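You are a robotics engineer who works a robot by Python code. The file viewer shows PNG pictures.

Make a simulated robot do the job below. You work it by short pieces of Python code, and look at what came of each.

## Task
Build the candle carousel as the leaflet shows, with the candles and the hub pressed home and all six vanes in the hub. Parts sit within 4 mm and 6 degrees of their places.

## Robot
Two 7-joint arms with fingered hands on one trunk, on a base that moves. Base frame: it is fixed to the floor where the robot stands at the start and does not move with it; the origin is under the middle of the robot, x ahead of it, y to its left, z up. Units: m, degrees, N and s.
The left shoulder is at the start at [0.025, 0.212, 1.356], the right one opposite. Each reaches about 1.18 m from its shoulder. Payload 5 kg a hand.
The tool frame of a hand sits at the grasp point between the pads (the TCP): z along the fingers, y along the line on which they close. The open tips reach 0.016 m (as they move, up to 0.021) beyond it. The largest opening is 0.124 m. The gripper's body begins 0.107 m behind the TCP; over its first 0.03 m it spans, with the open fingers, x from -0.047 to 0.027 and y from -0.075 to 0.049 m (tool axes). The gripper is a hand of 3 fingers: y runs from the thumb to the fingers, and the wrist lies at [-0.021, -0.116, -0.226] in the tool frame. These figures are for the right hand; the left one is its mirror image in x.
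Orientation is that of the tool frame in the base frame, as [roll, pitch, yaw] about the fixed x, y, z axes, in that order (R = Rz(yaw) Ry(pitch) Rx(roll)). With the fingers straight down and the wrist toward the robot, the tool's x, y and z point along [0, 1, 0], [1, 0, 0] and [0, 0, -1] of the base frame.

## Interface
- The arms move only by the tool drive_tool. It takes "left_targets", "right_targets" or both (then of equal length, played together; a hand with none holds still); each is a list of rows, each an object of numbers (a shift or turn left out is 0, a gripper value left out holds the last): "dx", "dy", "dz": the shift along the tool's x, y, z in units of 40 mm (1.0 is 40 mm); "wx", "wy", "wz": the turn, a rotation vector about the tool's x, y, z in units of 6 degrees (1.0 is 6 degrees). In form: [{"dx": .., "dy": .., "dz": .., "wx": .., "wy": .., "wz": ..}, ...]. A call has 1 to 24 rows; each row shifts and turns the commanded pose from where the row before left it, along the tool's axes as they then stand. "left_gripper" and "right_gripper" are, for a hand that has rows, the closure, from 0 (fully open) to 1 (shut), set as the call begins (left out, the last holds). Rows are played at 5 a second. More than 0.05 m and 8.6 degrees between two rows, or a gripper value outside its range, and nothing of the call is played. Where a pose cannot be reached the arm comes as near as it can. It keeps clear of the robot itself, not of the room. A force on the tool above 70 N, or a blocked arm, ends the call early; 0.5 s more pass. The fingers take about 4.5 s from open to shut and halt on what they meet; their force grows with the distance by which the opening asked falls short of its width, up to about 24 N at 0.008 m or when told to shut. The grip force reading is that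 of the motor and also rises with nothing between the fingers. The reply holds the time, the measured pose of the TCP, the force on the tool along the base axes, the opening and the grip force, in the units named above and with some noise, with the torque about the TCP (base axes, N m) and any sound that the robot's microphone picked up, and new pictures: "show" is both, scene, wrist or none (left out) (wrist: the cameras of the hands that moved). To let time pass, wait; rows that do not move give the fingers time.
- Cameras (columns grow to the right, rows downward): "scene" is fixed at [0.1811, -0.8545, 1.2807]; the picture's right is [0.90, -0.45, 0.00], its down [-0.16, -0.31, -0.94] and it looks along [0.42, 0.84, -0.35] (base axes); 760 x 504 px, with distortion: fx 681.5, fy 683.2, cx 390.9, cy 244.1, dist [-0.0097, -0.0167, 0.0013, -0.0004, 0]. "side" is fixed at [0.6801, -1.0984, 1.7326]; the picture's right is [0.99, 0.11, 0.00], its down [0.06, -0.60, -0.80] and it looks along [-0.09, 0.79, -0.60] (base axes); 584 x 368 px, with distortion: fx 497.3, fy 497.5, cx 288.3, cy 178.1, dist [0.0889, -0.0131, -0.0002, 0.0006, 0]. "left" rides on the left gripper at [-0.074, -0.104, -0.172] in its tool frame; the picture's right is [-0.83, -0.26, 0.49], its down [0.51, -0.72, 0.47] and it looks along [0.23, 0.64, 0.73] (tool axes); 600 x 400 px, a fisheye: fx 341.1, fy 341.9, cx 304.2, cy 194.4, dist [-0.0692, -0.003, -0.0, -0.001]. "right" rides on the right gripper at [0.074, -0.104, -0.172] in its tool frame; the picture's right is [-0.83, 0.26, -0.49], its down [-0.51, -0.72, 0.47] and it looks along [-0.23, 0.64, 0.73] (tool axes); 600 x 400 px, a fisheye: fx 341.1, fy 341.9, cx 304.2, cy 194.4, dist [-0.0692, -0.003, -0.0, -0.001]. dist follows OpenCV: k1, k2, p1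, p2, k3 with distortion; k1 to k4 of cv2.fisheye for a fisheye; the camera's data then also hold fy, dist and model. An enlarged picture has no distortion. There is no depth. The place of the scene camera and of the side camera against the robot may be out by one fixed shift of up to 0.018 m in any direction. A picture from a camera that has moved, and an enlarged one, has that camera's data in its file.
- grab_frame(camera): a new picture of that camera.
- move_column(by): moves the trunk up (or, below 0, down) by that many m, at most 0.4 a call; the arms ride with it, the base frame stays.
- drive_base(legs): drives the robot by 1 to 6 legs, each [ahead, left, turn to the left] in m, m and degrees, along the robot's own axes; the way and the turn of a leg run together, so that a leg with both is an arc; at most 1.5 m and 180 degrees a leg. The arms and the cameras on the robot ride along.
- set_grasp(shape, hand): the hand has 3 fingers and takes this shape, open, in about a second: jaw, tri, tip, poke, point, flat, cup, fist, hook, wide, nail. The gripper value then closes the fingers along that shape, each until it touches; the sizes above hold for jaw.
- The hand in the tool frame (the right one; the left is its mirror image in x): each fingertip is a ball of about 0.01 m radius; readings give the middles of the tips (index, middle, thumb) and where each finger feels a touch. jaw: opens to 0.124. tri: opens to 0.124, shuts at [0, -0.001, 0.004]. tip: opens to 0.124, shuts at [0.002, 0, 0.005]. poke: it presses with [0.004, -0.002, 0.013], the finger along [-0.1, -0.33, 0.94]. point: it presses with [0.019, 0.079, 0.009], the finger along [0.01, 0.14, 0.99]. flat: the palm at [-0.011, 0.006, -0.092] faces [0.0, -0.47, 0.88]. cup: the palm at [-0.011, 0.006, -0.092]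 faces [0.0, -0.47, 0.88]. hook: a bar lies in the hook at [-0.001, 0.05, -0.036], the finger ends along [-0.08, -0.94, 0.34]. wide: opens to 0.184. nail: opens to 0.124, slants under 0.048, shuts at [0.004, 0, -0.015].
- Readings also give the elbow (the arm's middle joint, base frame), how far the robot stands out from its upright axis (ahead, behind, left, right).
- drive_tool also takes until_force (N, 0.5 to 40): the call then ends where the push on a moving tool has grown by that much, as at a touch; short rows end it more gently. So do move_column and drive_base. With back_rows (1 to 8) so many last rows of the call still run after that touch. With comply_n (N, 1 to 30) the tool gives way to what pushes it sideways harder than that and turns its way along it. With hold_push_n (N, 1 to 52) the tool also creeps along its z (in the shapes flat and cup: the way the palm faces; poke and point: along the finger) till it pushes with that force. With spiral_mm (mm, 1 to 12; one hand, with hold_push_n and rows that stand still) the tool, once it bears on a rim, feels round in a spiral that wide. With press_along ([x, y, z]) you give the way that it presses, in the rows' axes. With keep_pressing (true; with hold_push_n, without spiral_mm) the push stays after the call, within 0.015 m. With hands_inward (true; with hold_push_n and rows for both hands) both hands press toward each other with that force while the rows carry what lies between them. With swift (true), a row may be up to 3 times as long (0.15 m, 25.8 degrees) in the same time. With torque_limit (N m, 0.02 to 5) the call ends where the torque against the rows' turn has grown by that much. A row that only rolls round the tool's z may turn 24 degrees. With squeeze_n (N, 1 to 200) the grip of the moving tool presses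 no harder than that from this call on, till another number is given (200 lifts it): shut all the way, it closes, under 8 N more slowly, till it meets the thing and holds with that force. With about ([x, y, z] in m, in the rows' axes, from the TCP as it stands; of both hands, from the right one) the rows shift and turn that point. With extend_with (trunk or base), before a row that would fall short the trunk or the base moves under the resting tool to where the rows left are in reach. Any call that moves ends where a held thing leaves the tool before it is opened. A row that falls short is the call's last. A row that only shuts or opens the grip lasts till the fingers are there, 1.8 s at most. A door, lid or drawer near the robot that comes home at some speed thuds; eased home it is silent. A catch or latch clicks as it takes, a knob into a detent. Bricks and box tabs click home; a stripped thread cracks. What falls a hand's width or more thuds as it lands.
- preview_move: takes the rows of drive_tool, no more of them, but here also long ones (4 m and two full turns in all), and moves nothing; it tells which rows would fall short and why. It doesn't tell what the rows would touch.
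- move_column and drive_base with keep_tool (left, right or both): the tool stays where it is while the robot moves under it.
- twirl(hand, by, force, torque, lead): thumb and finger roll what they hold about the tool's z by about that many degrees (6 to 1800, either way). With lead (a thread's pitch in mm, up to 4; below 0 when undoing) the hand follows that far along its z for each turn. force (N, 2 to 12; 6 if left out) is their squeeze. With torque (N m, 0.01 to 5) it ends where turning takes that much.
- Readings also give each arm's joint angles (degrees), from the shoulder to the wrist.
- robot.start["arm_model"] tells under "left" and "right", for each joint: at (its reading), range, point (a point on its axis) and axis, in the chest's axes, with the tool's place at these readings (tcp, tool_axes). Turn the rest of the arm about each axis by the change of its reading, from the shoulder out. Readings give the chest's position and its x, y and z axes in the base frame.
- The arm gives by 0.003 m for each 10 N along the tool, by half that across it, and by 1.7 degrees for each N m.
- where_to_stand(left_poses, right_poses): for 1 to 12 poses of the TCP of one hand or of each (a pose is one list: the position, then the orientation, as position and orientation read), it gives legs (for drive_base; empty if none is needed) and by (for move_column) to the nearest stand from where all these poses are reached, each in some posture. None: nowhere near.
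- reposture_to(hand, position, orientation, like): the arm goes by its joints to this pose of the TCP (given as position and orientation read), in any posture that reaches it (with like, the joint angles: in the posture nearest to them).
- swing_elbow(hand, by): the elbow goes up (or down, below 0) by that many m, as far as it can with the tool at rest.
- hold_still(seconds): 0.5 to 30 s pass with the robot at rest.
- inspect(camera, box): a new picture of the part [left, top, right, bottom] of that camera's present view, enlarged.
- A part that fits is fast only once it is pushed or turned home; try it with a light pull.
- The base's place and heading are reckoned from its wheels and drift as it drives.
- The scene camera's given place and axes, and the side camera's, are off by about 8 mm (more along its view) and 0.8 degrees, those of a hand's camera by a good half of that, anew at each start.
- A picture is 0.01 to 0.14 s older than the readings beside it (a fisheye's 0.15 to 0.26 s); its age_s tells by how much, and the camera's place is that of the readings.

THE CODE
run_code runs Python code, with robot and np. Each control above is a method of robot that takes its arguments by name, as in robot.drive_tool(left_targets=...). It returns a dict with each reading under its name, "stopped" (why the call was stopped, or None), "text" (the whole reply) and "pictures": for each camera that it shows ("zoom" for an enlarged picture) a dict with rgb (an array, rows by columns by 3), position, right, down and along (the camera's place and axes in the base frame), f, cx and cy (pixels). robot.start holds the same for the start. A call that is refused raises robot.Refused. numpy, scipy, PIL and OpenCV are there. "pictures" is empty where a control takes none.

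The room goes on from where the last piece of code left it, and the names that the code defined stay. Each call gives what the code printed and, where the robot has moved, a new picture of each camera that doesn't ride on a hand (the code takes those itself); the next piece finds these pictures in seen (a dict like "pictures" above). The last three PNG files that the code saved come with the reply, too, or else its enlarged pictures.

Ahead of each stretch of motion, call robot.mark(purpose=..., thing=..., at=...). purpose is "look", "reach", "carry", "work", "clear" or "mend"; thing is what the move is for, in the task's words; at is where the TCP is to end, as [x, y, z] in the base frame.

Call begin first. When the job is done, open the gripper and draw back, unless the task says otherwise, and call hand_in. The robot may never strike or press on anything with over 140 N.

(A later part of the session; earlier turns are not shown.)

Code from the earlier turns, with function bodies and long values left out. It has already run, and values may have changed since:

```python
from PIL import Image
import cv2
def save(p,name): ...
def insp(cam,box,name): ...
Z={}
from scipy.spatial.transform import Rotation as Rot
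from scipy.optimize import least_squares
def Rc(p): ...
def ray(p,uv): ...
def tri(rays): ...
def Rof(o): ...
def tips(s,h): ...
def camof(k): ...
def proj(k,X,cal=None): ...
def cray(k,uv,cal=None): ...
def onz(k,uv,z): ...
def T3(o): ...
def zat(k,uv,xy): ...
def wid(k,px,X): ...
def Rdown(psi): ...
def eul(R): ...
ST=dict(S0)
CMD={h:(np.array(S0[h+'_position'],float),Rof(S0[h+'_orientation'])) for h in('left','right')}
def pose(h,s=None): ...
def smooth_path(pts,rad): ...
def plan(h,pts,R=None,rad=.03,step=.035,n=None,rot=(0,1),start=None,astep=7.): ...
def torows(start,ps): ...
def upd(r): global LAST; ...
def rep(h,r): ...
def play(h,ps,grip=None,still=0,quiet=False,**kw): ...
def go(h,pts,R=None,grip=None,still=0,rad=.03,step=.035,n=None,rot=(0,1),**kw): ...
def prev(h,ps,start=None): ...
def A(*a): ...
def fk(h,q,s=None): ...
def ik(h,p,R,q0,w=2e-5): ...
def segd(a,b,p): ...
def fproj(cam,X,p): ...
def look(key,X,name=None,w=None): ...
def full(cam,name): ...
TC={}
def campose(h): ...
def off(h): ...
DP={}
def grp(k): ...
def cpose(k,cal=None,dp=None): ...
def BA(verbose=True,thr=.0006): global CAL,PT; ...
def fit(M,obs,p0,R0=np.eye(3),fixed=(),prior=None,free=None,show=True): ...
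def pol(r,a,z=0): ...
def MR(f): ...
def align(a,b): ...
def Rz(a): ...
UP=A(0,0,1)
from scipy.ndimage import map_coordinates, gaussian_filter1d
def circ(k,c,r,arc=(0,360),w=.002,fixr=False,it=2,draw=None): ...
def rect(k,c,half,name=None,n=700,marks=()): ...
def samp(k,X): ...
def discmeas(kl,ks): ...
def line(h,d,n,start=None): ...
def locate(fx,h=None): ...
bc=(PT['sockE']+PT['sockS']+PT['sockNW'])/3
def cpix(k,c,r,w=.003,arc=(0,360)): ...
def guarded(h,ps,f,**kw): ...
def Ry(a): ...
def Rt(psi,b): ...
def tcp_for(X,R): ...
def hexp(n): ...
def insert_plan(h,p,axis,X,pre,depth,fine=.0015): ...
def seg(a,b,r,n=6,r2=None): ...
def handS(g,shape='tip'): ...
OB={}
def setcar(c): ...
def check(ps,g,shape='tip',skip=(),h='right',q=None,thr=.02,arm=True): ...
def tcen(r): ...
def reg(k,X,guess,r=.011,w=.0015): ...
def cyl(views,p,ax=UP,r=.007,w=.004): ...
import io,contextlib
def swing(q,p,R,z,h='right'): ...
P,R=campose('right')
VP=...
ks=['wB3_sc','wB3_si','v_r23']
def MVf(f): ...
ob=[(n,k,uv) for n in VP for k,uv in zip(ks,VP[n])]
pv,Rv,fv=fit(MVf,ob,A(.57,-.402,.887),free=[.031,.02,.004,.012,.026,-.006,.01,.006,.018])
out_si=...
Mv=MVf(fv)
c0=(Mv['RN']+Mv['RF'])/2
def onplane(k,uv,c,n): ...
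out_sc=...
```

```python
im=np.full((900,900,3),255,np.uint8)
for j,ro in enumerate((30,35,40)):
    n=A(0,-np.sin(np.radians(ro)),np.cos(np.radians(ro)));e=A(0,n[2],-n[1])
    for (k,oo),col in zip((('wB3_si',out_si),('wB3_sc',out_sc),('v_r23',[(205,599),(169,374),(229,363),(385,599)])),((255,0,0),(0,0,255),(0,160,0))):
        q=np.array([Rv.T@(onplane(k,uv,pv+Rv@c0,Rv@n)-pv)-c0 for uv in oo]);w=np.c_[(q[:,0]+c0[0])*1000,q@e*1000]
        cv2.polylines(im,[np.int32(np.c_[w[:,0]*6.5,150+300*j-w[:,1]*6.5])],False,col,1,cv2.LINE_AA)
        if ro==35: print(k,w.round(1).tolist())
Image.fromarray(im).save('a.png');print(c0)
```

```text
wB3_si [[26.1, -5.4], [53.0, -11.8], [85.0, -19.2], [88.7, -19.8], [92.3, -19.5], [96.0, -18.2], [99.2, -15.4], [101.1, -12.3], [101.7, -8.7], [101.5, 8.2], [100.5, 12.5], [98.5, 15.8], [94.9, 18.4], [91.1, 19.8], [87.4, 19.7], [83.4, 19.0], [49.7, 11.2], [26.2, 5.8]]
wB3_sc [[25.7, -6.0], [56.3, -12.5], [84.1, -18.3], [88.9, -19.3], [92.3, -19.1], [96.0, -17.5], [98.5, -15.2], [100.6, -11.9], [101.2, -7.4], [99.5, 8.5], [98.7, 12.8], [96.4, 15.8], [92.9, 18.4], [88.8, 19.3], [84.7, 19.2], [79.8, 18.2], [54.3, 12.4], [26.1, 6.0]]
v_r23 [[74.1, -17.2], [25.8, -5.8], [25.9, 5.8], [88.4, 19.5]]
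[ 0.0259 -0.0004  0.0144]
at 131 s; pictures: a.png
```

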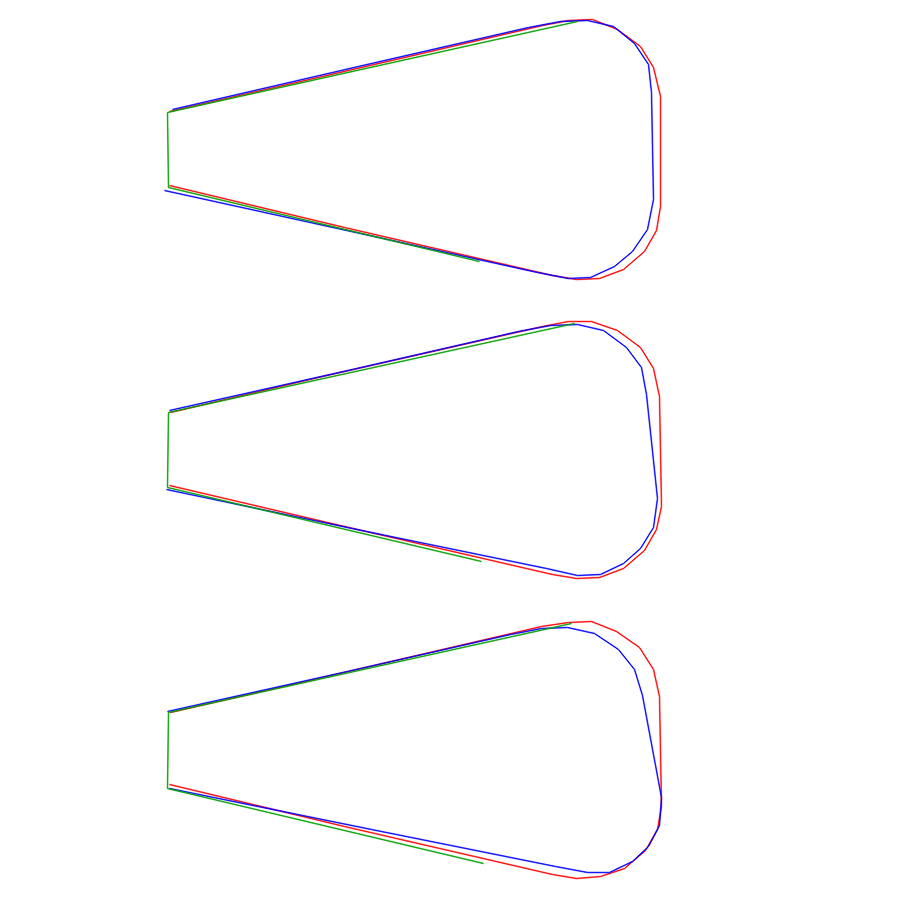

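```python
from scipy.spatial import ConvexHull
VPAR=A(.032,.018,.0035,.012,.016,.026,.006,.1015,.020,.012,.0132,.002,np.radians(31),0.0,0.0)  # L,H,t,w,h,xr,wr,xe,we,rc,zb,tb,roll,chamfer in, chamfer up
def prism(P,d):
    n=len(P); V=np.r_[P-d/2,P+d/2]; c=V.mean(0); F=[list(range(n)),list(range(n,2*n))]+[[i,(i+1)%n,(i+1)%n+n,i+n] for i in range(n)]
    N=[]
    for j,f in enumerate(F):
        m=d*(2*j-1) if j<2 else np.cross(V[f[1]]-V[f[0]],d); m=m/np.linalg.norm(m); m=m*np.sign(m@(V[f[0]]-c)); N.append(np.r_[m,m@V[f[0]]])
    E=[(i,(i+1)%n,0,2+i) for i in range(n)]+[(i+n,(i+1)%n+n,1,2+i) for i in range(n)]+[(i,i+n,2+i,2+(i-1)%n) for i in range(n)]
    return V,np.array(N),E
def vane(f=None):
    L,H,t,w,h,xr,wr,xe,we,rc,zb,tb,ro,ci,cu=VPAR if f is None else f
    e=A(0,np.cos(ro),np.sin(ro)); n=A(0,-e[2],e[1]); a=np.radians(np.linspace(102.5,0,7))
    half=[(xr,wr)]+[(xe-rc+rc*np.cos(x),we-rc+rc*np.sin(x)) for x in a]; P=half+[(x,-y) for x,y in half[::-1]]
    tab=[(0,0),(w,0),(w,-h),(0,-h)] if ci==0 else [(0,0),(w,0),(w,-h+cu),(w-ci,-h),(ci,-h),(0,-h+cu)]
    return [prism(np.array([(0,0,0),(L,0,0),(L,0,H),(0,0,H)]),A(0,t,0)),prism(np.array([(x,0,z) for x,z in tab]),A(0,t,0)),prism(np.array([A(x,0,zb)+y*e for x,y in P]),n*tb)]
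def hit(N,o,X):
    d=X-o; den=d@N[:,:3].T; num=(N[:,3]-.00005)-o@N[:,:3].T
    with np.errstate(divide='ignore',invalid='ignore'): t=num/den
    t0=np.where(den<0,t,-np.inf).max(1); t1=np.where(den>0,t,np.inf).min(1); return (t0<t1),t0
def vsamples(parts,k,p,R,occ=None,zmin=-1,ds=.0015):
    ow=cpose(k)[0]; o=R.T@(ow-p); S=[]
    for j,(V,N,E) in enumerate(parts):
        fr=N[:,:3]@o>N[:,3]
        for a,b,f1,f2 in E:
            if not(fr[f1]^fr[f2] or (j==0 and fr[f1] and fr[f2])): continue
            if j==1 and V[a][2]>-1e-6 and V[b][2]>-1e-6: continue
            l=np.linalg.norm(V[a]-V[b]); m=int(l/(ds*(2 if j==2 else 1)))
            if l<.003: continue
            for t in (np.arange(max(m,1))+.5)/max(m,1): S.append((j,a,b,t,fr[f1]^fr[f2]))
    X=np.array([parts[j][0][a]*(1-t)+parts[j][0][b]*t for j,a,b,t,_ in S]); J=np.array([s[0] for s in S]); ok=X[:,2]>zmin
    for j,(V,N,E) in enumerate(parts):
        h,t0=hit(N,o,X); ok&=~(h&(J!=j)&((t0<1.0005)|(J==2)|(j==2)))
    W=p+X@R.T
    if occ is not None:
        d=W-ow; l=np.linalg.norm(d,axis=1); d/=l[:,None]; c=occ[:,:3]-ow; t=np.minimum(d@c.T,l[:,None]); ok&=~((np.linalg.norm(c[None]-t[...,None]*d[:,None],axis=2)<occ[:,3])).any(1)
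    uv=proj(k,W); Hh,Ww=Z[k]['rgb'].shape[:2]; ok&=(uv[:,0]>6)&(uv[:,1]>6)&(uv[:,0]<Ww-6)&(uv[:,1]<Hh-6)
    return [s for s,g in zip(S,ok) if g]
def spts(parts,S): return np.array([parts[j][0][a]*(1-t)+parts[j][0][b]*t for j,a,b,t,_ in S]),np.array([parts[j][0][b]-parts[j][0][a] for j,a,b,t,_ in S])
def snap(k,W,T,w):
    uv=proj(k,W); tg=proj(k,W+T/np.linalg.norm(T,axis=1)[:,None]*1e-4)-uv; n=np.c_[-tg[:,1],tg[:,0]]; n/=np.linalg.norm(n,axis=1)[:,None]
    o,RR,f=cpose(k); sc=np.median(f/((W-o)@RR[:,2])); s=np.arange(-w*sc-2,w*sc+2,.25); q=uv[:,None]+s[None,:,None]*n[:,None]
    if '_f' not in Z[k]: Z[k]['_f']=cv2.GaussianBlur(np.log(Z[k]['rgb'].astype(np.float32)+25),(0,0),.8)
    I=np.stack([map_coordinates(Z[k]['_f'][...,c],[q[...,1]-.5,q[...,0]-.5],order=1,mode='nearest') for c in range(3)],-1)
    g=np.linalg.norm(gaussian_filter1d(I,2.5,axis=1,order=1),axis=2)*4
    pk=np.zeros_like(g,bool); pk[:,1:-1]=(g[:,1:-1]>=g[:,:-2])&(g[:,1:-1]>=g[:,2:])
    j=(np.minimum(g,.25)*pk*np.exp(-.5*(s/(w*sc))**2)).argmax(1); i=np.arange(len(j))
    return q[i,j],n,np.clip((g[i,j]*pk[i,j]-.02)/.06,0,1),sc
def overlay(k,W,Q=None,col=(0,255,255),im=None):
    im=Z[k]['rgb'].astype('uint8').copy() if im is None else im
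    for u in proj(k,W): cv2.circle(im,(int((u[0]-.5)*8),int((u[1]-.5)*8)),8,col,-1,cv2.LINE_AA,3)
    return im
def fitv(items,ws=(.002,.001,.0005),shape=(),occ=None,zmin=-1,freedp=True,prior=None,quiet=False):
    """items: list of [p,R,keys]"""
    global VPAR
    G=sorted({grp(k) for it in items for k in it[2]}-{None}) if freedp else []; ni=len(items); shape=list(shape)
    for w in ws:
        parts=vane(); D=[]
        for i,(p,R,keys) in enumerate(items):
            for k in keys:
                S=vsamples(parts,k,p,R,occ,zmin)
                if len(S)<3: continue
                X,T=spts(parts,S); D.append((i,k,S,X)+snap(k,p+X@R.T,T@R.T,w))
        def res(x):
            dp=dict(DP); dp.update({g:x[6*(ni+j):6*(ni+j+1)] for j,g in enumerate(G)}); r=[]
            if shape: f=VPAR.copy(); f[shape]=x[6*(ni+len(G)):]; pp=vane(f)
            for i,k,S,X,Q,n,wt,sc in D:
                if shape: X=spts(pp,S)[0]
                W=x[6*i:6*i+3]+X@(Rot.from_rotvec(x[6*i+3:6*i+6]).as_matrix()@items[i][1]).T
                o,RR,ff=cpose(k,None,dp); q=(W-o)@RR; uv=A(Z[k]['cx'],Z[k]['cy'])+ff*q[:,:2]/q[:,2:]
                r.append(wt*((uv-Q)*n).sum(1)/sc/(.0003 if camof(k) in('side','left') else .00015))
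            for g in G: r+=[dp[g][:3]/.001,dp[g][3:]/.0005]
            if prior: r.append(np.atleast_1d(prior(x[:3],Rot.from_rotvec(x[3:6]).as_matrix()@items[0][1])))
            return np.concatenate(r)
        x0=np.concatenate([np.r_[it[0],0,0,0] for it in items]+[DP.get(g,np.zeros(6)) for g in G]+[VPAR[shape]])
        s=least_squares(res,x0,loss='cauchy',f_scale=max(1.2,w/.0006),x_scale=.001,max_nfev=40); x=s.x
        for i,it in enumerate(items): it[0]=x[6*i:6*i+3]; it[1]=Rot.from_rotvec(x[6*i+3:6*i+6]).as_matrix()@it[1]
        for j,g in enumerate(G): DP[g]=x[6*(ni+j):6*(ni+j+1)]
        if shape: VPAR=VPAR.copy(); VPAR[shape]=x[6*(ni+len(G)):]
    if not quiet:
        c=0
        for i,k,S,X,Q,n,wt,sc in D:
            f=s.fun[c:c+len(wt)];c+=len(wt); print(f'  {k}: {int((wt>.3).sum())}/{len(wt)} in {np.mean(np.abs(f[wt>.3])<1.5):.2f}',end=';')
        print(); 
        for it in items: print('  vane',it[0],eul(it[1]).round(2))
        print('  dp',[(DP[g][:3]*1000).round(1) for g in G])
    return items
def showv(k,items,occ=None,zmin=-1):
    im=None
    for p,R,*_ in items:
        parts=vane();S=vsamples(parts,k,p,R,occ,zmin)
        if S: im=overlay(k,p+spts(parts,S)[0]@R.T,im=im)
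    return im
TIN=dict(A1=(56,236),A2=(118,307),A3=(190,392),B1=(324,166),B2=(401,231),B3=(488,304))
VA={n:[onz('v2_sc',uv,.9062)-Rv@A(0,-.0017,.0184),Rv.copy(),['v2_sc','v%s_sc'%n,'v%s_si'%n]+(['v_r23'] if n[0]=='B' else [])] for n,uv in TIN.items()}
fitv(list(VA.values()),zmin=-.003,ws=(.0015,.001),quiet=True)
fitv(list(VA.values()),zmin=-.003,ws=(.001,.0005,.0005),shape=[0,1,2,3,5,6,7,8,9,10,11,12]);print(VPAR*1000,np.degrees(VPAR[12]))
for k,nm in(('vB3_sc','a.png'),('v_r23','b.png'),('vA2_si','c.png')): Image.fromarray(showv(k,VA.values(),zmin=-.003)).save(nm)
```

```text
v2_sc: 120/215 in 0.80;  vA1_sc: 100/128 in 0.86;  vA1_si: 134/156 in 0.81;  v2_sc: 152/233 in 0.73;  vA2_sc: 115/121 in 0.93;  vA2_si: 121/155 in 0.84;  v2_sc: 136/210 in 0.79;  vA3_sc: 109/116 in 0.92;  vA3_si: 118/153 in 0.88;  v2_sc: 132/190 in 0.80;  vB1_sc: 108/135 in 0.86;  vB1_si: 112/155 in 0.92;  v_r23: 106/130 in 0.71;  v2_sc: 138/182 in 0.83;  vB2_sc: 121/133 in 0.83;  vB2_si: 119/154 in 0.90;  v_r23: 113/127 in 0.84;  v2_sc: 122/149 in 0.86;  vB3_sc: 119/131 in 0.84;  vB3_si: 120/153 in 0.90;  v_r23: 97/104 in 0.84;
  vane [ 0.4466 -0.2881  0.8874] [ 0.77  4.33 -0.97]
  vane [ 0.4458 -0.3444  0.8875] [ 0.59  4.32 -1.03]
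  vane [ 0.4453 -0.4003  0.8875] [ 0.65  4.37 -1.05]
  vane [ 0.5712 -0.2898  0.8879] [ 1.45  4.5  -0.85]
  vane [ 0.5705 -0.3458  0.8878] [ 0.96  4.5  -0.98]
  vane [ 0.5699 -0.4018  0.8879] [ 0.69  4.48 -0.91]
  dp [array([-0.6,  1.3, -0.5])]
[  31.4752   18.1161    3.8051   11.6733   16.     6576.7091 1528.5688  101.3626   19.8159   11.5102   13.8369   -0.1619  544.6527    0.
    0.    ] 31.20630325908818
at 131 s; pictures: a.png, b.png, c.png
```

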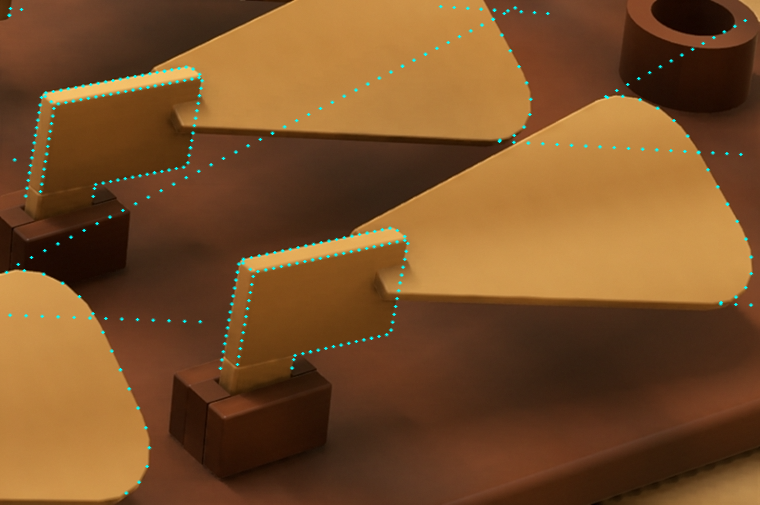

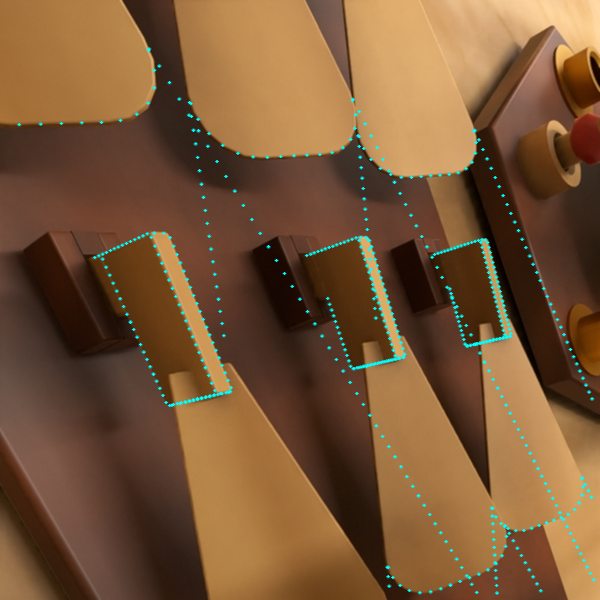

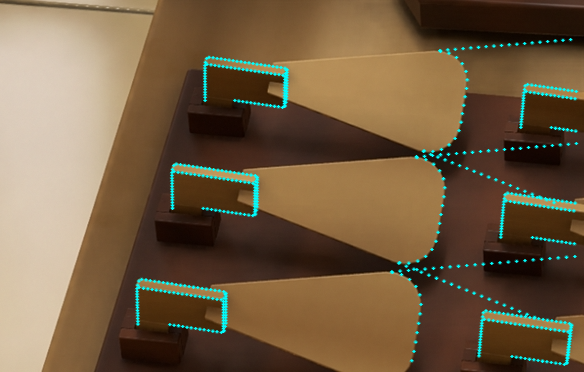

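```python
VPAR[5]=.026;VPAR[6]=.0055;VPAR[11]=.0002
fitv(list(VA.values()),zmin=-.003,ws=(.001,.0005,.0005),shape=[0,1,2,3,6,7,8,9,10,12]);print(VPAR*1000,np.degrees(VPAR[12]))
for k,nm in(('vB3_sc','a.png'),('v_r23','b.png')): Image.fromarray(showv(k,VA.values(),zmin=-.003)).save(nm)
HC=A(.5708,-.1309,1.1345)
q=ST['right_joint angles'];st=CMD['right'];OBv=OB.pop('vanes')
for th in(151.7,91.7,-148.3,31.7,-88.3,-28.3):
    ps=plan('right',[A(.52,-.3,1.15),A(.52,-.345,.905)],Rdown(89),start=st);q=check(ps,.01,q=q,thr=0)
    ps=plan('right',[A(.52,-.3,1.17),HC+pol(.026,th,.04)],Rdown(th+90),start=ps[-1]);print(th,end=' -> ');q=check(ps,.01,q=q,thr=0);st=ps[-1]
```

```text
v2_sc: 129/135 in 0.95;  vA1_sc: 126/135 in 0.87;  vA1_si: 125/125 in 0.97;  v2_sc: 135/135 in 0.96;  vA2_sc: 129/130 in 0.99;  vA2_si: 123/123 in 0.94;  v2_sc: 134/135 in 0.94;  vA3_sc: 126/127 in 0.97;  vA3_si: 123/123 in 0.95;  v2_sc: 123/133 in 0.91;  vB1_sc: 128/133 in 0.81;  vB1_si: 121/125 in 0.97;  v_r23: 121/128 in 0.93;  v2_sc: 130/133 in 0.97;  vB2_sc: 133/133 in 0.87;  vB2_si: 125/125 in 0.98;  v_r23: 122/125 in 0.97;  v2_sc: 132/133 in 0.95;  vB3_sc: 132/133 in 0.90;  vB3_si: 123/123 in 0.99;  v_r23: 107/107 in 0.96;
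  vane [ 0.4466 -0.2881  0.8874] [ 1.09  4.42 -1.03]
  vane [ 0.4459 -0.3443  0.8875] [ 0.76  4.36 -1.16]
  vane [ 0.4453 -0.4001  0.8874] [ 0.81  4.4  -1.15]
  vane [ 0.5712 -0.2899  0.888 ] [ 1.19  4.58 -0.93]
  vane [ 0.5705 -0.3458  0.8879] [ 1.03  4.53 -0.96]
  vane [ 0.5699 -0.4018  0.8879] [ 0.79  4.53 -1.  ]
  dp [array([-0.5,  1.5, -0.4])]
[ 31.4609  18.1391   3.8023  11.6853  16.      26.       5.9232 101.2839  19.9644  11.8191  13.9863   0.2    533.9545   0.       0.    ] 30.593339290019568
15 rows; q [ 106.   71. -123.  105.  125.  -46.  -80.] elbow [ 0.2061 -0.6556  1.3484] {}
151.7 -> 25 rows; q [ 120.   29. -106.  108.  112. -114. -165.] elbow [ 0.4391 -0.4174  1.4809] {}
25 rows; q [ 106.   71. -123.  105.  125.  -46.  -80.] elbow [ 0.2062 -0.6555  1.3486] {}
91.7 -> 17 rows; q [ 118.   32. -107.   95.  134. -101. -122.] elbow [ 0.4328 -0.4389  1.4631] {}
17 rows; q [ 106.   71. -123.  105.  125.  -46.  -80.] elbow [ 0.2059 -0.6556  1.3481] {}
-148.3 -> 25 rows; q [ 125.   38. -109.  127.   79. -106.  142.] elbow [ 0.3939 -0.483   1.497 ] {}
25 rows; q [ 104.   72. -121.  105.  124.  -46.  -79.] elbow [ 0.2035 -0.6565  1.3435] {}
31.7 -> 17 rows; q [ 119.   45. -107.  100.  137.  -72.  -78.] elbow [ 0.373  -0.5282  1.4471] {}
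16 rows; q [ 104.   72. -120.  105.  124.  -46.  -79.] elbow [ 0.2031 -0.6567  1.3428] {}
-88.3 -> 16 rows; q [ 125.   56. -109.  133.   62.  -72.   80.] elbow [ 0.2987 -0.5915  1.4593] {}
16 rows; q [ 101.   72. -117.  105.  123.  -47.  -78.] elbow [ 0.2    -0.6577  1.3368] {}
-28.3 -> 16 rows; q [ 123.   59. -110.  118.  103.  -47.   -7.] elbow [ 0.2869 -0.6032  1.4451] {}
at 131 s; pictures: a.png, b.png
```

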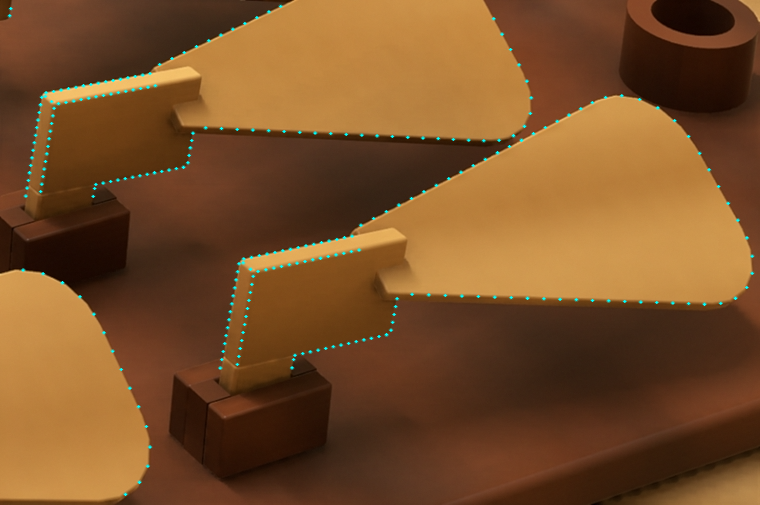

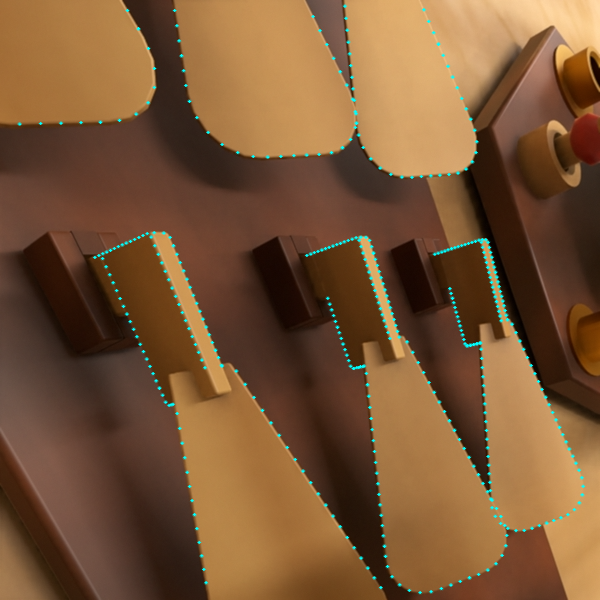

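```python
robot.mark(purpose='clear',thing='hub',at=(CMD['right'][0]+A(0,-.02,.05)).tolist())
r=play('right',line('right',A(0,0,-.003),2))
r=play('right',[],grip=.42,still=3)
p,R=CMD['right']
r=go('right',[p+A(0,0,.035),p+A(0,-.025,.05)],step=.02,rad=.015)
r=robot.set_grasp(shape='tip',hand='right');upd(r);rep('right',r)
look('h0_r',HC,'a.png',130);look('h0_sc',HC,'b.png');look('h0_si',HC,'c.png')
```

```text
t=131.4 stop=None pos=[ 0.5703 -0.1271  1.1273] err=[ 0.2698  1.8091 -1.5847] ori=[179.7, 0.2, 121.0] F=[0.9, 0.1, -1.0] M=[0.01, -0.03, 0.03] gap=0.0455 gf=20.0
   tips=[[0.0084, 0.0312, 0.0049], [-0.0154, 0.0321, 0.0053], [0.0, -0.0361, 0.0036]] q=[127.3, 56.5, -119.5, 129.8, 65.0, -48.3, 53.0] {'right_touch': [[0.006, 0.025, 0.0056], [-0.0128, 0.0249, 0.0052], [-0.0015, -0.0291, 0.0036]], "right joints allow a turn about the tool's z of": [120.0, -210.0]}
t=133.2 stop=None pos=[ 0.5701 -0.1271  1.1277] err=[ 0.0698  1.8091 -1.1847] ori=[179.7, 0.2, 121.0] F=[-0.8, -0.4, 0.5] M=[0.02, 0.0, 0.03] gap=0.0714 gf=0.0
   tips=[[0.0083, 0.0459, 0.005], [-0.0156, 0.045, 0.0044], [-0.0001, -0.0473, 0.0043]] q=[127.3, 56.4, -119.5, 129.8, 65.2, -48.3, 53.0] {'left_mean force': [0.02, 0.04, 0.11], 'right_mean force': [0.0, 0.13, -0.53], "right joints allow a turn about the tool's z of": [120.0, -210.0]}
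t=134.7 stop=None pos=[ 0.5706 -0.1522  1.1773] err=[ 0.5698  1.7091 -1.5847] ori=[179.7, 0.1, 121.0] F=[-0.2, 0.9, -0.2] M=[0.02, -0.01, -0.03] gap=0.0714 gf=0.0
   tips=[[0.0083, 0.0459, 0.005], [-0.0156, 0.045, 0.0044], [-0.0001, -0.0473, 0.0043]] q=[132.3, 59.9, -118.4, 129.3, 74.2, -50.1, 45.3] {"right joints allow a turn about the tool's z of": [130.0, -210.0]}
t=135.6 stop=None pos=[ 0.5707 -0.1518  1.1775] err=[ 0.6698  2.1091 -1.3847] ori=[179.7, 0.2, 121.0] F=[-0.5, 0.0, -0.1] M=[0.03, 0.0, -0.01] gap=0.1197 gf=0.1
   tips=[[0.0006, 0.0669, 0.0042], [-0.0135, -0.0028, -0.0522], [-0.0002, -0.0718, 0.0017]] q=[132.3, 59.8, -118.4, 129.3, 74.2, -50.2, 45.4] {}
h0_r full px [263. 251.] pred [319.2 283.1]
h0_sc full px [412. 121.] pred [385.  255.3]
h0_si full px [286. 134.] pred [293.3 190.5]
at 136 s; pictures: scene, side, a.png, b.png, c.png
```

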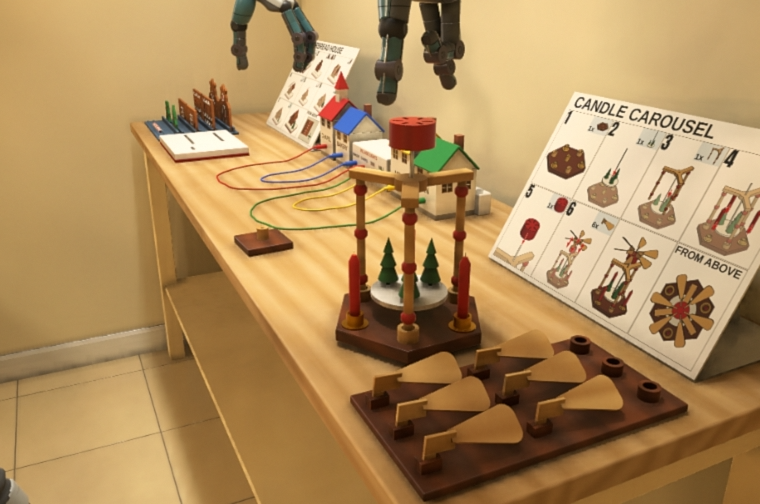

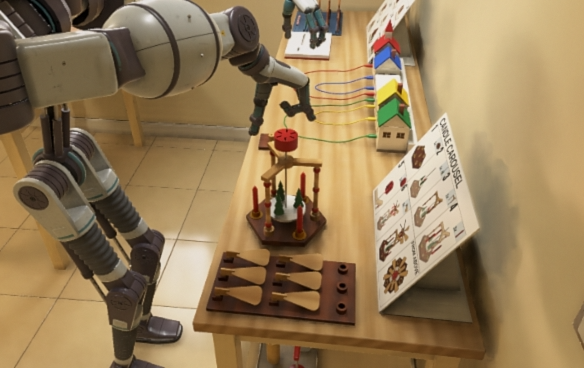

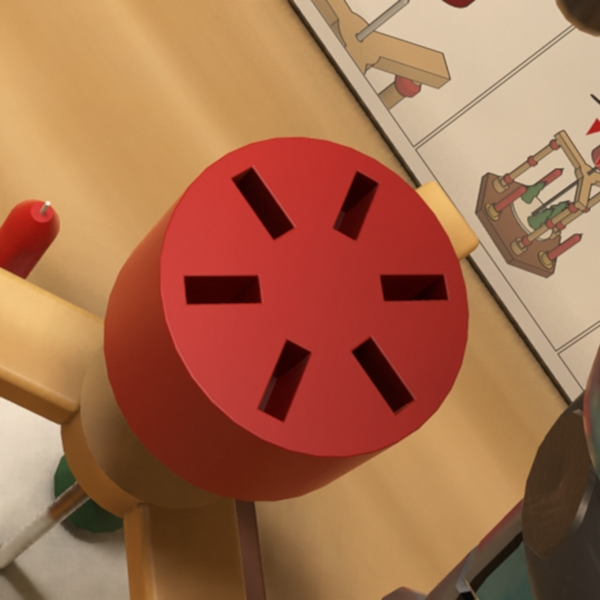

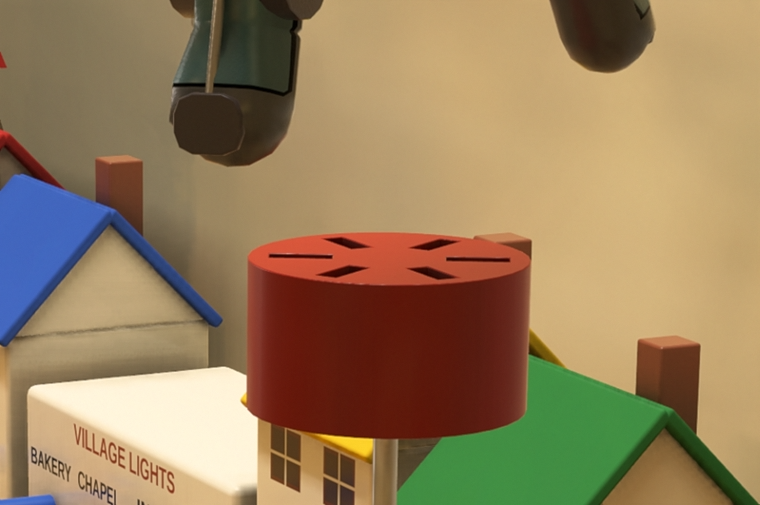

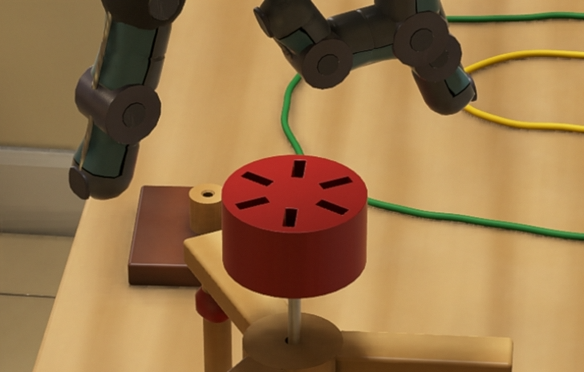

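```python
def hsamples(k,p,R,occ=None,vanes=()):
    ow=cpose(k)[0]; o=R.T@(ow-p); az=np.degrees(np.arctan2(o[1],o[0])); X=[];T=[]; rr=.0279
    for a in range(0,360,4): X.append(pol(rr,a));T.append(pol(1,a+90))
    for a in np.arange(-76,77,4): X.append(pol(rr,az+a,-.03));T.append(pol(1,az+a+90))
    da=np.degrees(np.arccos(rr/np.hypot(*o[:2])))
    for s in(-1,1):
        for z in np.arange(-.028,0,.002): X.append(pol(rr,az+s*da,z));T.append(UP)
    for i in range(6):
        Q=Rz(60*i)
        for s in(-1,1):
            if camof(k)!='scene' or abs(np.cos(np.radians(az-60*i)))>.5:
                for x in np.linspace(.0125,.0225,7): X.append(Q@A(x,s*.00225,0));T.append(Q[:,0])
            if camof(k)!='scene':
                for y in(-.001,0,.001): X.append(Q@A(.0175+s*.00635,y,0));T.append(Q[:,1])
    X=np.array(X);T=np.array(T);W=p+X@R.T;ok=np.ones(len(X),bool)
    if occ is not None:
        d=W-ow; l=np.linalg.norm(d,axis=1); d/=l[:,None]; c=occ[:,:3]-ow; t=np.minimum(d@c.T,l[:,None]); ok&=~((np.linalg.norm(c[None]-t[...,None]*d[:,None],axis=2)<occ[:,3])).any(1)
    for vp,vR,*_ in vanes:
        for V,N,E in vane():
            N=N.copy();N[:,3]+=.001; h,t0=hit(N,vR.T@(ow-vp),(W-vp)@vR); ok&=~(h&(t0<1))
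    uv=proj(k,W); Hh,Ww=Z[k]['rgb'].shape[:2]; ok&=(uv[:,0]>6)&(uv[:,1]>6)&(uv[:,0]<Ww-6)&(uv[:,1]<Hh-6)
    return X[ok],T[ok]
def fith(p,R0,keys,ws=(.002,.001,.0005),occ=None,vanes=(),zfix=None):
    G=sorted({grp(k) for k in keys}-{None}); p00=p.copy()
    for w in ws:
        D=[]
        for k in keys:
            X,T=hsamples(k,p,R0,occ,vanes)
            if len(X)>3: D.append((k,X)+snap(k,p+X@R0.T,T@R0.T,w))
        def res(x):
            dp={g:x[6*(1+j):6*(2+j)] for j,g in enumerate(G)}; r=[]; R=Rot.from_rotvec(x[3:6]).as_matrix()@R0
            for k,X,Q,n,wt,sc in D:
                o,RR,ff=cpose(k,None,dp); q=(x[:3]+X@R.T-o)@RR; uv=A(Z[k]['cx'],Z[k]['cy'])+ff*q[:,:2]/q[:,2:]
                r.append(wt*((uv-Q)*n).sum(1)/sc/(.0003 if camof(k) in('side','left') else .00015))
            for g in G: r+=[dp[g][:3]/.001,dp[g][3:]/.0005]
            r+=[R[:2,2]/.003,(x[:2]-p00[:2])/.001]
            if zfix: r.append(np.full(9,(x[2]-zfix)/.0002))
            return np.concatenate(r)
        s=least_squares(res,np.concatenate([np.r_[p,0,0,0]]+[DP.get(g,np.zeros(6)) for g in G]),loss='cauchy',f_scale=max(1.2,w/.0005),x_scale=.001,max_nfev=40);x=s.x
        p=x[:3];R0=Rot.from_rotvec(x[3:6]).as_matrix()@R0
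        for j,g in enumerate(G): DP[g]=x[6*(1+j):6*(2+j)]
    c=0
    for k,X,Q,n,wt,sc in D:
        f=s.fun[c:c+len(wt)];c+=len(wt); print(f'  {k}: {int((wt>.3).sum())}/{len(wt)} in {np.mean(np.abs(f[wt>.3])<1.5):.2f}',end=';')
    print('\n  hub',p,eul(R0).round(2),'dp',[(DP[g][:3]*1000).round(1) for g in G]); return p,R0
def occnow(grow=0):
    P,R=campose('right'); S,_=handS(ST['right_finger_gap']); return np.c_[P+S[:,:3]@R.T,S[:,3]+grow]
HP,HR=fith(HC+A(.0003,-.001,-.0005),Rz(31),['h0_sc','h0_si'])
HP,HR=fith(HP,HR,['h0_sc','h0_si','h0_r'],ws=(.003,.002,.001,.0005))
for k,nm in(('h0_r','a.png'),('h0_sc','b.png')): Image.fromarray(overlay(k,HP+hsamples(k,HP,HR)[0]@HR.T)).save(nm)
print('true-cmd',campose('right')[0]+DP[grp('h0_r')][:3]-CMD['right'][0], eul(CMD['right'][1]))
OB['hub']=np.array([np.r_[HP+pol(.018,a,z),.012] for a in range(0,360,20) for z in(-.01,-.02)])
def vsph(p,R):
    e=A(0,.86,.51); X=[A(x,0,z) for x in(.003,.009) for z in(-.013,-.006)]+[A(x,0,z) for x in np.arange(.003,.031,.005) for z in(.003,.009,.015)]
    X+=[A(x,0,.013)+s*e*min(.017,.003+(x-.026)*.23) for x in np.arange(.029,.1,.005) for s in(-1,-.5,0,.5,1)]
    return np.c_[p+np.array(X)@R.T,np.full(len(X),.003)]
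for n,v in VA.items(): OB[n]=vsph(*v[:2])
yv=A(.12,1,.08);yv/=np.linalg.norm(yv);xv=np.cross(yv,A(0,0,-1));xv/=np.linalg.norm(xv);TV=np.stack([xv,yv,np.cross(xv,yv)],1)
PINV=A(.0018,-.0003,.004);GV=A(.0142,0,.0125)
def hand_for(p,R):
    Rh=R@TV.T; return p+R@GV-Rh@PINV,Rh
g,Rg=hand_for(*VA['B1'][:2]);p=CMD['right'][0]
ps=plan('right',[A(g[0],g[1]-.035,1.16),g+A(0,-.004,.05),g+A(0,0,.03),g],Rg,rad=[.08,.03,.01],step=.028,rot=(0,.7))
check(ps,.018,thr=.04);check(ps[:9],.09,thr=.04);prev('right',ps)
```

```text
h0_sc: 213/213 in 0.93;  h0_si: 277/277 in 0.97;
  hub [ 0.5713 -0.1319  1.1341] [ 0.1   0.01 30.8 ] dp []
  h0_sc: 213/213 in 0.92;  h0_si: 277/277 in 0.97;  h0_r: 277/277 in 0.98;
  hub [ 0.5713 -0.1319  1.1341] [ 0.14  0.03 30.86] dp [array([-0.7, -0. ,  1.7])]
true-cmd [-0.0002  0.0006 -0.0004] [-180.     0.   121.4]
18 rows; q [  98.   63. -115.   96.  134.  -45.  -76.] elbow [ 0.2705 -0.6218  1.3247] {('hub', 'hand'): (0.0274, 'index0', 0), ('A1', 'hand'): (0.0272, 'index0', 17), ('A2', 'hand'): (0.0269, 'thumb0', 17), ('B1', 'hand'): (0.0048, 'thumb0', 16), ('B2', 'hand'): (0.0132, 'thumb1', 17)}
9 rows; q [ 119.   73. -115.  108.  123.  -51.  -46.] elbow [ 0.1918 -0.6598  1.3924] {('hub', 'hand'): (0.033, 'index0', 1)}
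every row is in reach
right fingertips at the last pose, as now bent (base frame): [[0.598, -0.223, 0.904], [0.605, -0.3, 0.951], [0.578, -0.36, 0.893]]
at 136 s; pictures: scene, side, a.png, b.png
```

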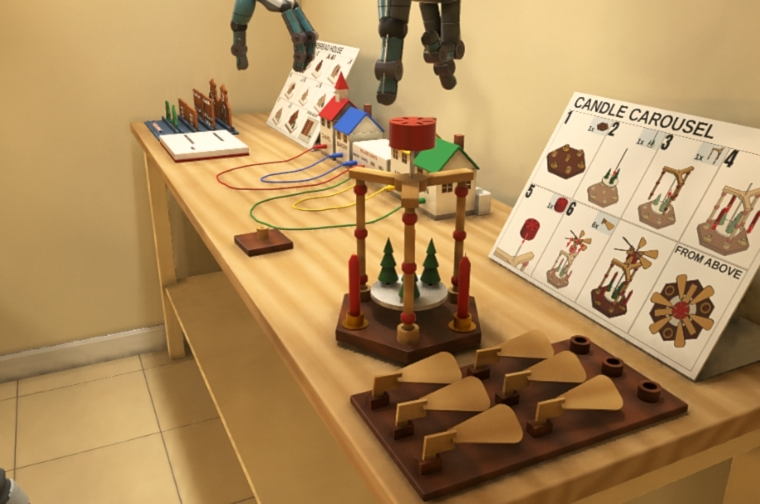

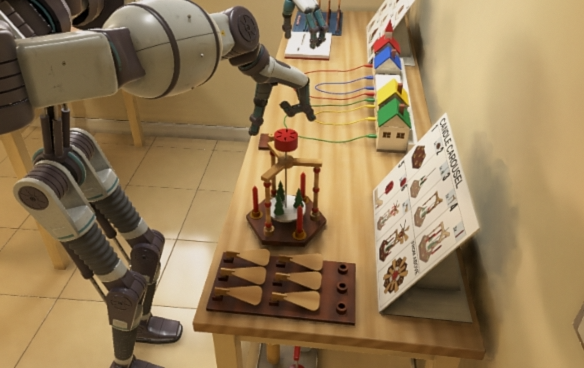

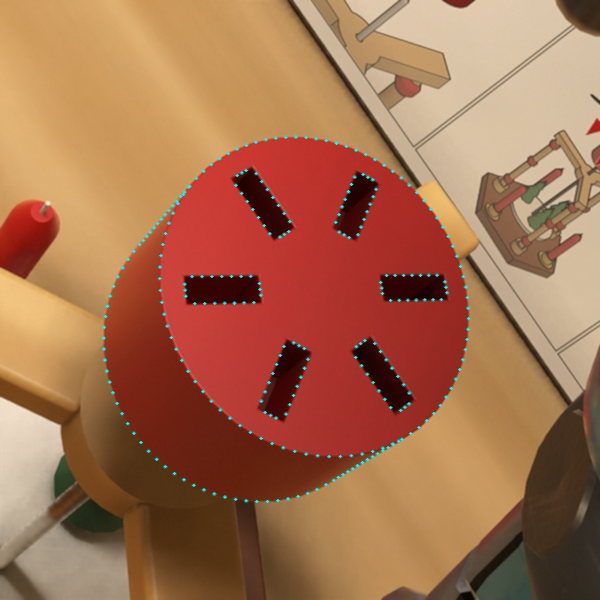

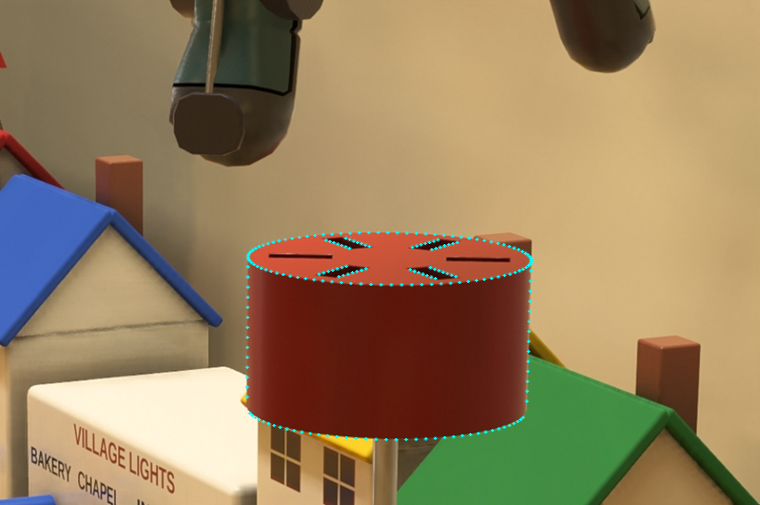

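```python
OFF=A(-.0004,.0004,-.0003)
robot.mark(purpose='reach',thing='vane',at=g.tolist())
ps=plan('right',[A(g[0],g[1]-.035,1.16),g-OFF+A(0,-.004,.06),g-OFF+A(0,0,.028)],Rg,rad=[.08,.02],n=20,rot=(0,.7))
r=play('right',ps,grip=.87,still=3)
def vlook(tag,p,R,w=250):
    with contextlib.redirect_stdout(io.StringIO()):
        look(tag+'_r',p+R@A(.012,0,0),None,w);look(tag+'_sc',p+R@A(.04,0,0),None,170);look(tag+'_si',p+R@A(.04,0,0))
vlook('p1',*VA['B1'][:2],300)
oc=occnow(.002)
Image.fromarray(showv('p1_r',VA.values(),oc,-.003)).save('a.png');save(Z['p1_sc'],'b.png')
P,R=campose('right');print(proj('p1_sc',P+np.array(ST['right_fingertips'])@R.T))
```

```text
t=140.4 stop=None pos=[ 0.5892 -0.2899  0.9293] err=[ 0.3664  1.2687 -2.1102] ori=[175.0, -5.1, 172.0] F=[-0.1, 0.8, 0.2] M=[0.01, -0.01, -0.03] gap=0.0184 gf=0.0
   tips=[[0.0031, 0.0183, 0.0054], [-0.0125, -0.0041, -0.0563], [0.0003, -0.0177, 0.0028]] q=[102.3, 63.6, -116.7, 97.6, 134.3, -46.1, -74.4] {'left_mean force': [-0.04, 0.39, -0.21], 'right_mean force': [-0.14, 0.1, 0.27], "right joints allow a turn about the tool's z of": [30.0, -130.0]}
Traceback (most recent call last):
  File "code80", line 10, in <module>
    Image.fromarray(showv('p1_r',VA.values(),oc,-.003)).save('a.png');save(Z['p1_sc'],'b.png')
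    ~~~~~~~~~~~~~~~^^^^^^^^^^^^^^^^^^^^^^^^^^^^^^^^^^^^
AttributeError: 'NoneType' object has no attribute '__array_interface__'
at 140 s; pictures: scene, side, 364_zoom.png, 365_zoom.png, 366_zoom.png
```

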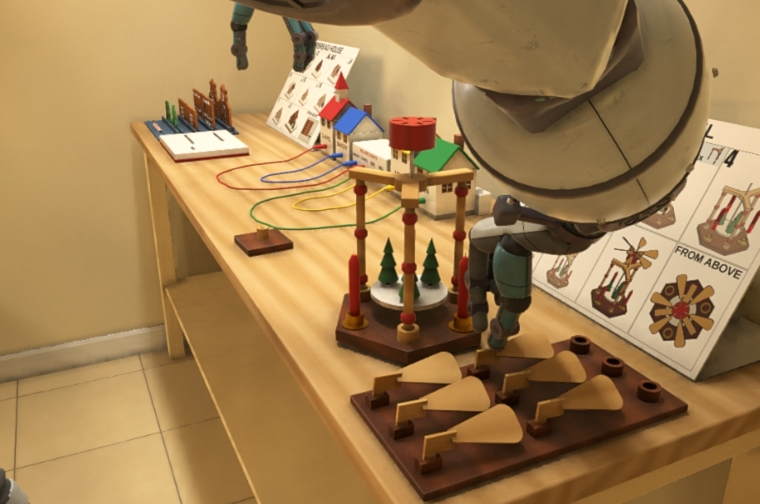

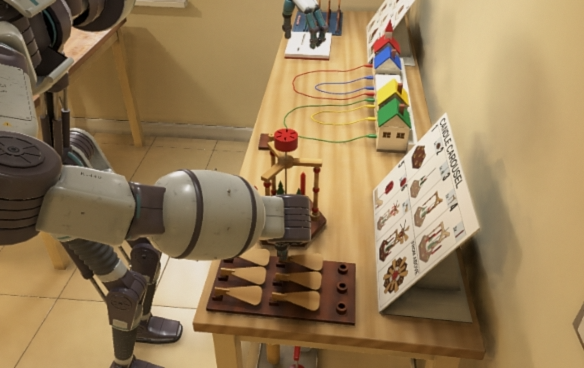

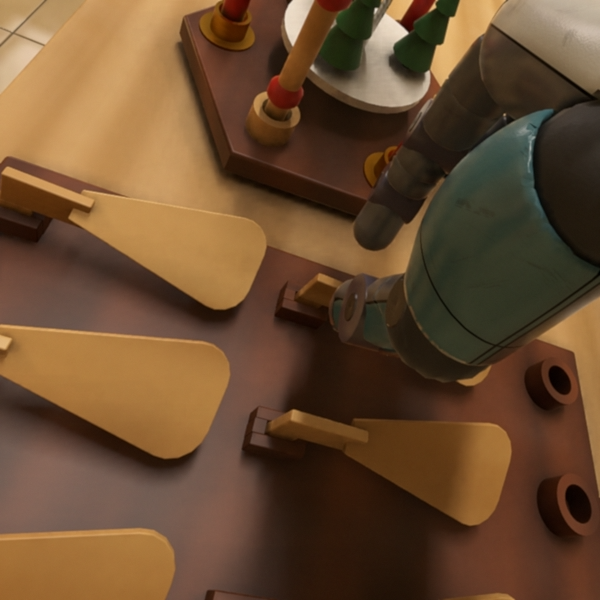

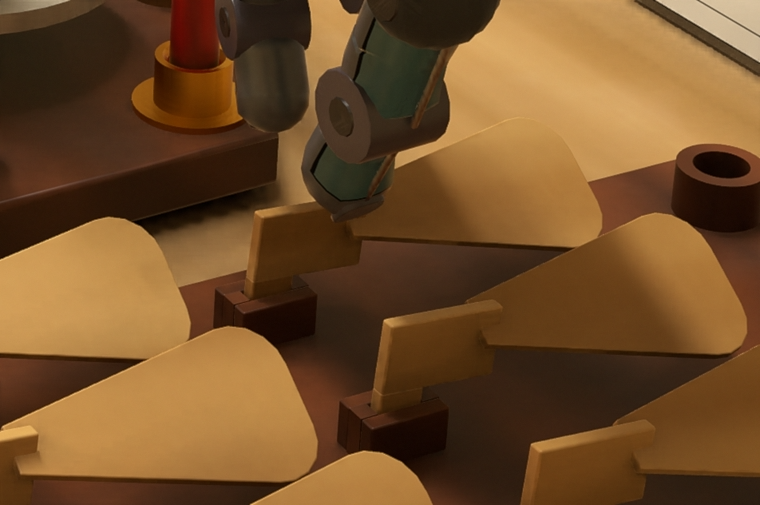

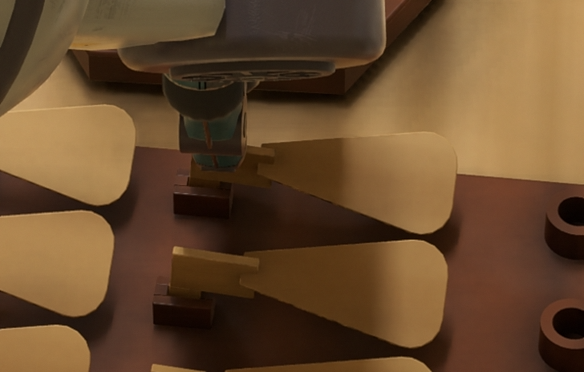

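```python
def occnow(grow=0):
    P,R=campose('right'); S=handS(ST['right_finger_gap'])[0][:-5]; return np.c_[P+S[:,:3]@R.T,S[:,3]+grow]
def locv(k,vs,occ,zmin=-.003):
    g=grp(k);parts=vane()
    for w in(.003,.0015,.0007):
        W=[];T=[]
        for p,R,*_ in vs:
            S=vsamples(parts,k,p,R,occ,zmin)
            if S: X,t=spts(parts,S);W.append(p+X@R.T);T.append(t@R.T)
        W=np.concatenate(W);Q,n,wt,sc=snap(k,W,np.concatenate(T),w)
        def res(x):
            o,RR,ff=cpose(k,None,{g:x}); q=(W-o)@RR; uv=A(Z[k]['cx'],Z[k]['cy'])+ff*q[:,:2]/q[:,2:]
            return np.r_[wt*((uv-Q)*n).sum(1)/sc/.0003,x[:3]/.001,x[3:]/.0003]
        s=least_squares(res,DP.get(g,np.zeros(6)),loss='cauchy',f_scale=max(1,w/.001),x_scale=.001);DP[g]=s.x
    o=campose('right')[0]+s.x[:3]-CMD['right'][0]
    print('dp',(s.x[:3]*1000).round(1),np.degrees(s.x[3:]).round(2),'n',len(W),'in',np.mean(np.abs(s.fun)<1).round(2),'true-cmd',(o*1000).round(1)); return o
oc=occnow(.002);OFF=locv('p1_r',VA.values(),oc)
Image.fromarray(showv('p1_r',VA.values(),oc,-.003)).save('a.png')
P,R=campose('right');P=CMD['right'][0]+OFF;print(proj('p1_sc',P+np.array(ST['right_fingertips'])@R.T),eul(R),eul(CMD['right'][1]))
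```

```text
dp [ 0.8 -1.   0.1] [0.51 0.02 0.01] n 345 in 0.78 true-cmd [-0.5 -1.7 -2. ]
[[277.454  102.8747]
 [419.2038 -73.9385]
 [351.7037 170.2154]] [175.0058  -5.1705 172.0692] [174.8523  -5.2298 172.2351]
at 140 s; pictures: a.png
```

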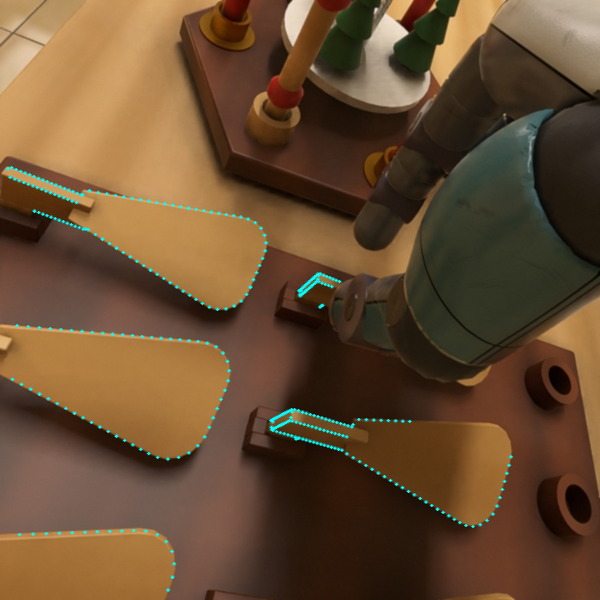

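```python
def truepose(k):
    h=camof(k); p=Z[k]; R=Rc(p)@TC[h][1].T; P=p['position']-R@TC[h][0]
    o0,R0_,_=cpose(k,None,{}); o1,R1_,_=cpose(k); Q=R1_@R0_.T; return o1+Q@(P-o0),R
OFF=truepose('p1_r')[0]-CMD['right'][0];print(OFF*1000)
r=go('right',[g-OFF],step=.012,still=1)
vlook('p1b',*VA['B1'][:2],200)
r=play('right',[],grip=1,still=2,squeeze_n=10)
vlook('p1c',*VA['B1'][:2],200)
oc=occnow(.002);locv('p1c_r',[VA[n] for n in VA if n!='B1'],oc);print((truepose('p1c_r')[0]-CMD['right'][0])*1000)
it=fitv([[VA['B1'][0],VA['B1'][1],['p1c_sc','p1c_si','p1c_r']]],occ=oc,zmin=-.003,freedp=False,ws=(.003,.002,.001,.0005))
for k,nm in(('p1c_r','a.png'),('p1c_sc','b.png')):Image.fromarray(showv(k,it,oc,-.003)).save(nm)
```

```text
[-1.0389 -0.0874 -1.1774]
t=141.6 stop=None pos=[ 0.5891 -0.2891  0.9026] err=[-0.3724  1.5813 -1.6877] ori=[175.0, -5.1, 172.0] F=[0.0, 0.0, 0.0] M=[0.02, -0.02, 0.01] gap=0.0184 gf=0.1
   tips=[[0.0031, 0.0183, 0.0054], [-0.0125, -0.0041, -0.0563], [0.0003, -0.0177, 0.0028]] q=[99.1, 62.5, -115.7, 95.9, 134.5, -44.9, -76.4] {"right joints allow a turn about the tool's z of": [30.0, -130.0]}
t=143.5 stop=None pos=[ 0.5889 -0.2895  0.9027] err=[-0.5724  1.1813 -1.5877] ori=[175.0, -5.1, 172.0] F=[0.0, -0.7, 0.3] M=[-0.02, -0.03, -0.03] gap=0.001 gf=10.5
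   tips=[[0.0034, 0.0092, 0.0047], [-0.0124, -0.005, -0.0667], [0.0004, -0.0096, 0.0029]] q=[99.1, 62.6, -115.7, 95.9, 134.5, -44.9, -76.3] {'left_mean force': [-0.19, 0.18, 0.07], 'right_mean force': [0.1, -0.28, 0.21], 'right_touch': [[0.0034, 0.003, 0.0043], None, [0.001, -0.0005, 0.0038]], "right joints allow a turn about the tool's z of": [30.0, -130.0]}
dp [-0.9  1.2  1.2] [0.01 0.   0.  ] n 149 in 0.84 true-cmd [-1.2  0.2 -0.7]
[-1.2181  0.2262 -0.6629]
  p1c_sc: 63/64 in 0.94;  p1c_si: 50/54 in 0.92;  p1c_r: 38/39 in 0.79;
  vane [ 0.5713 -0.2894  0.8883] [-2.44  4.52  0.43]
  dp []
at 144 s; pictures: scene, side, a.png, b.png
```

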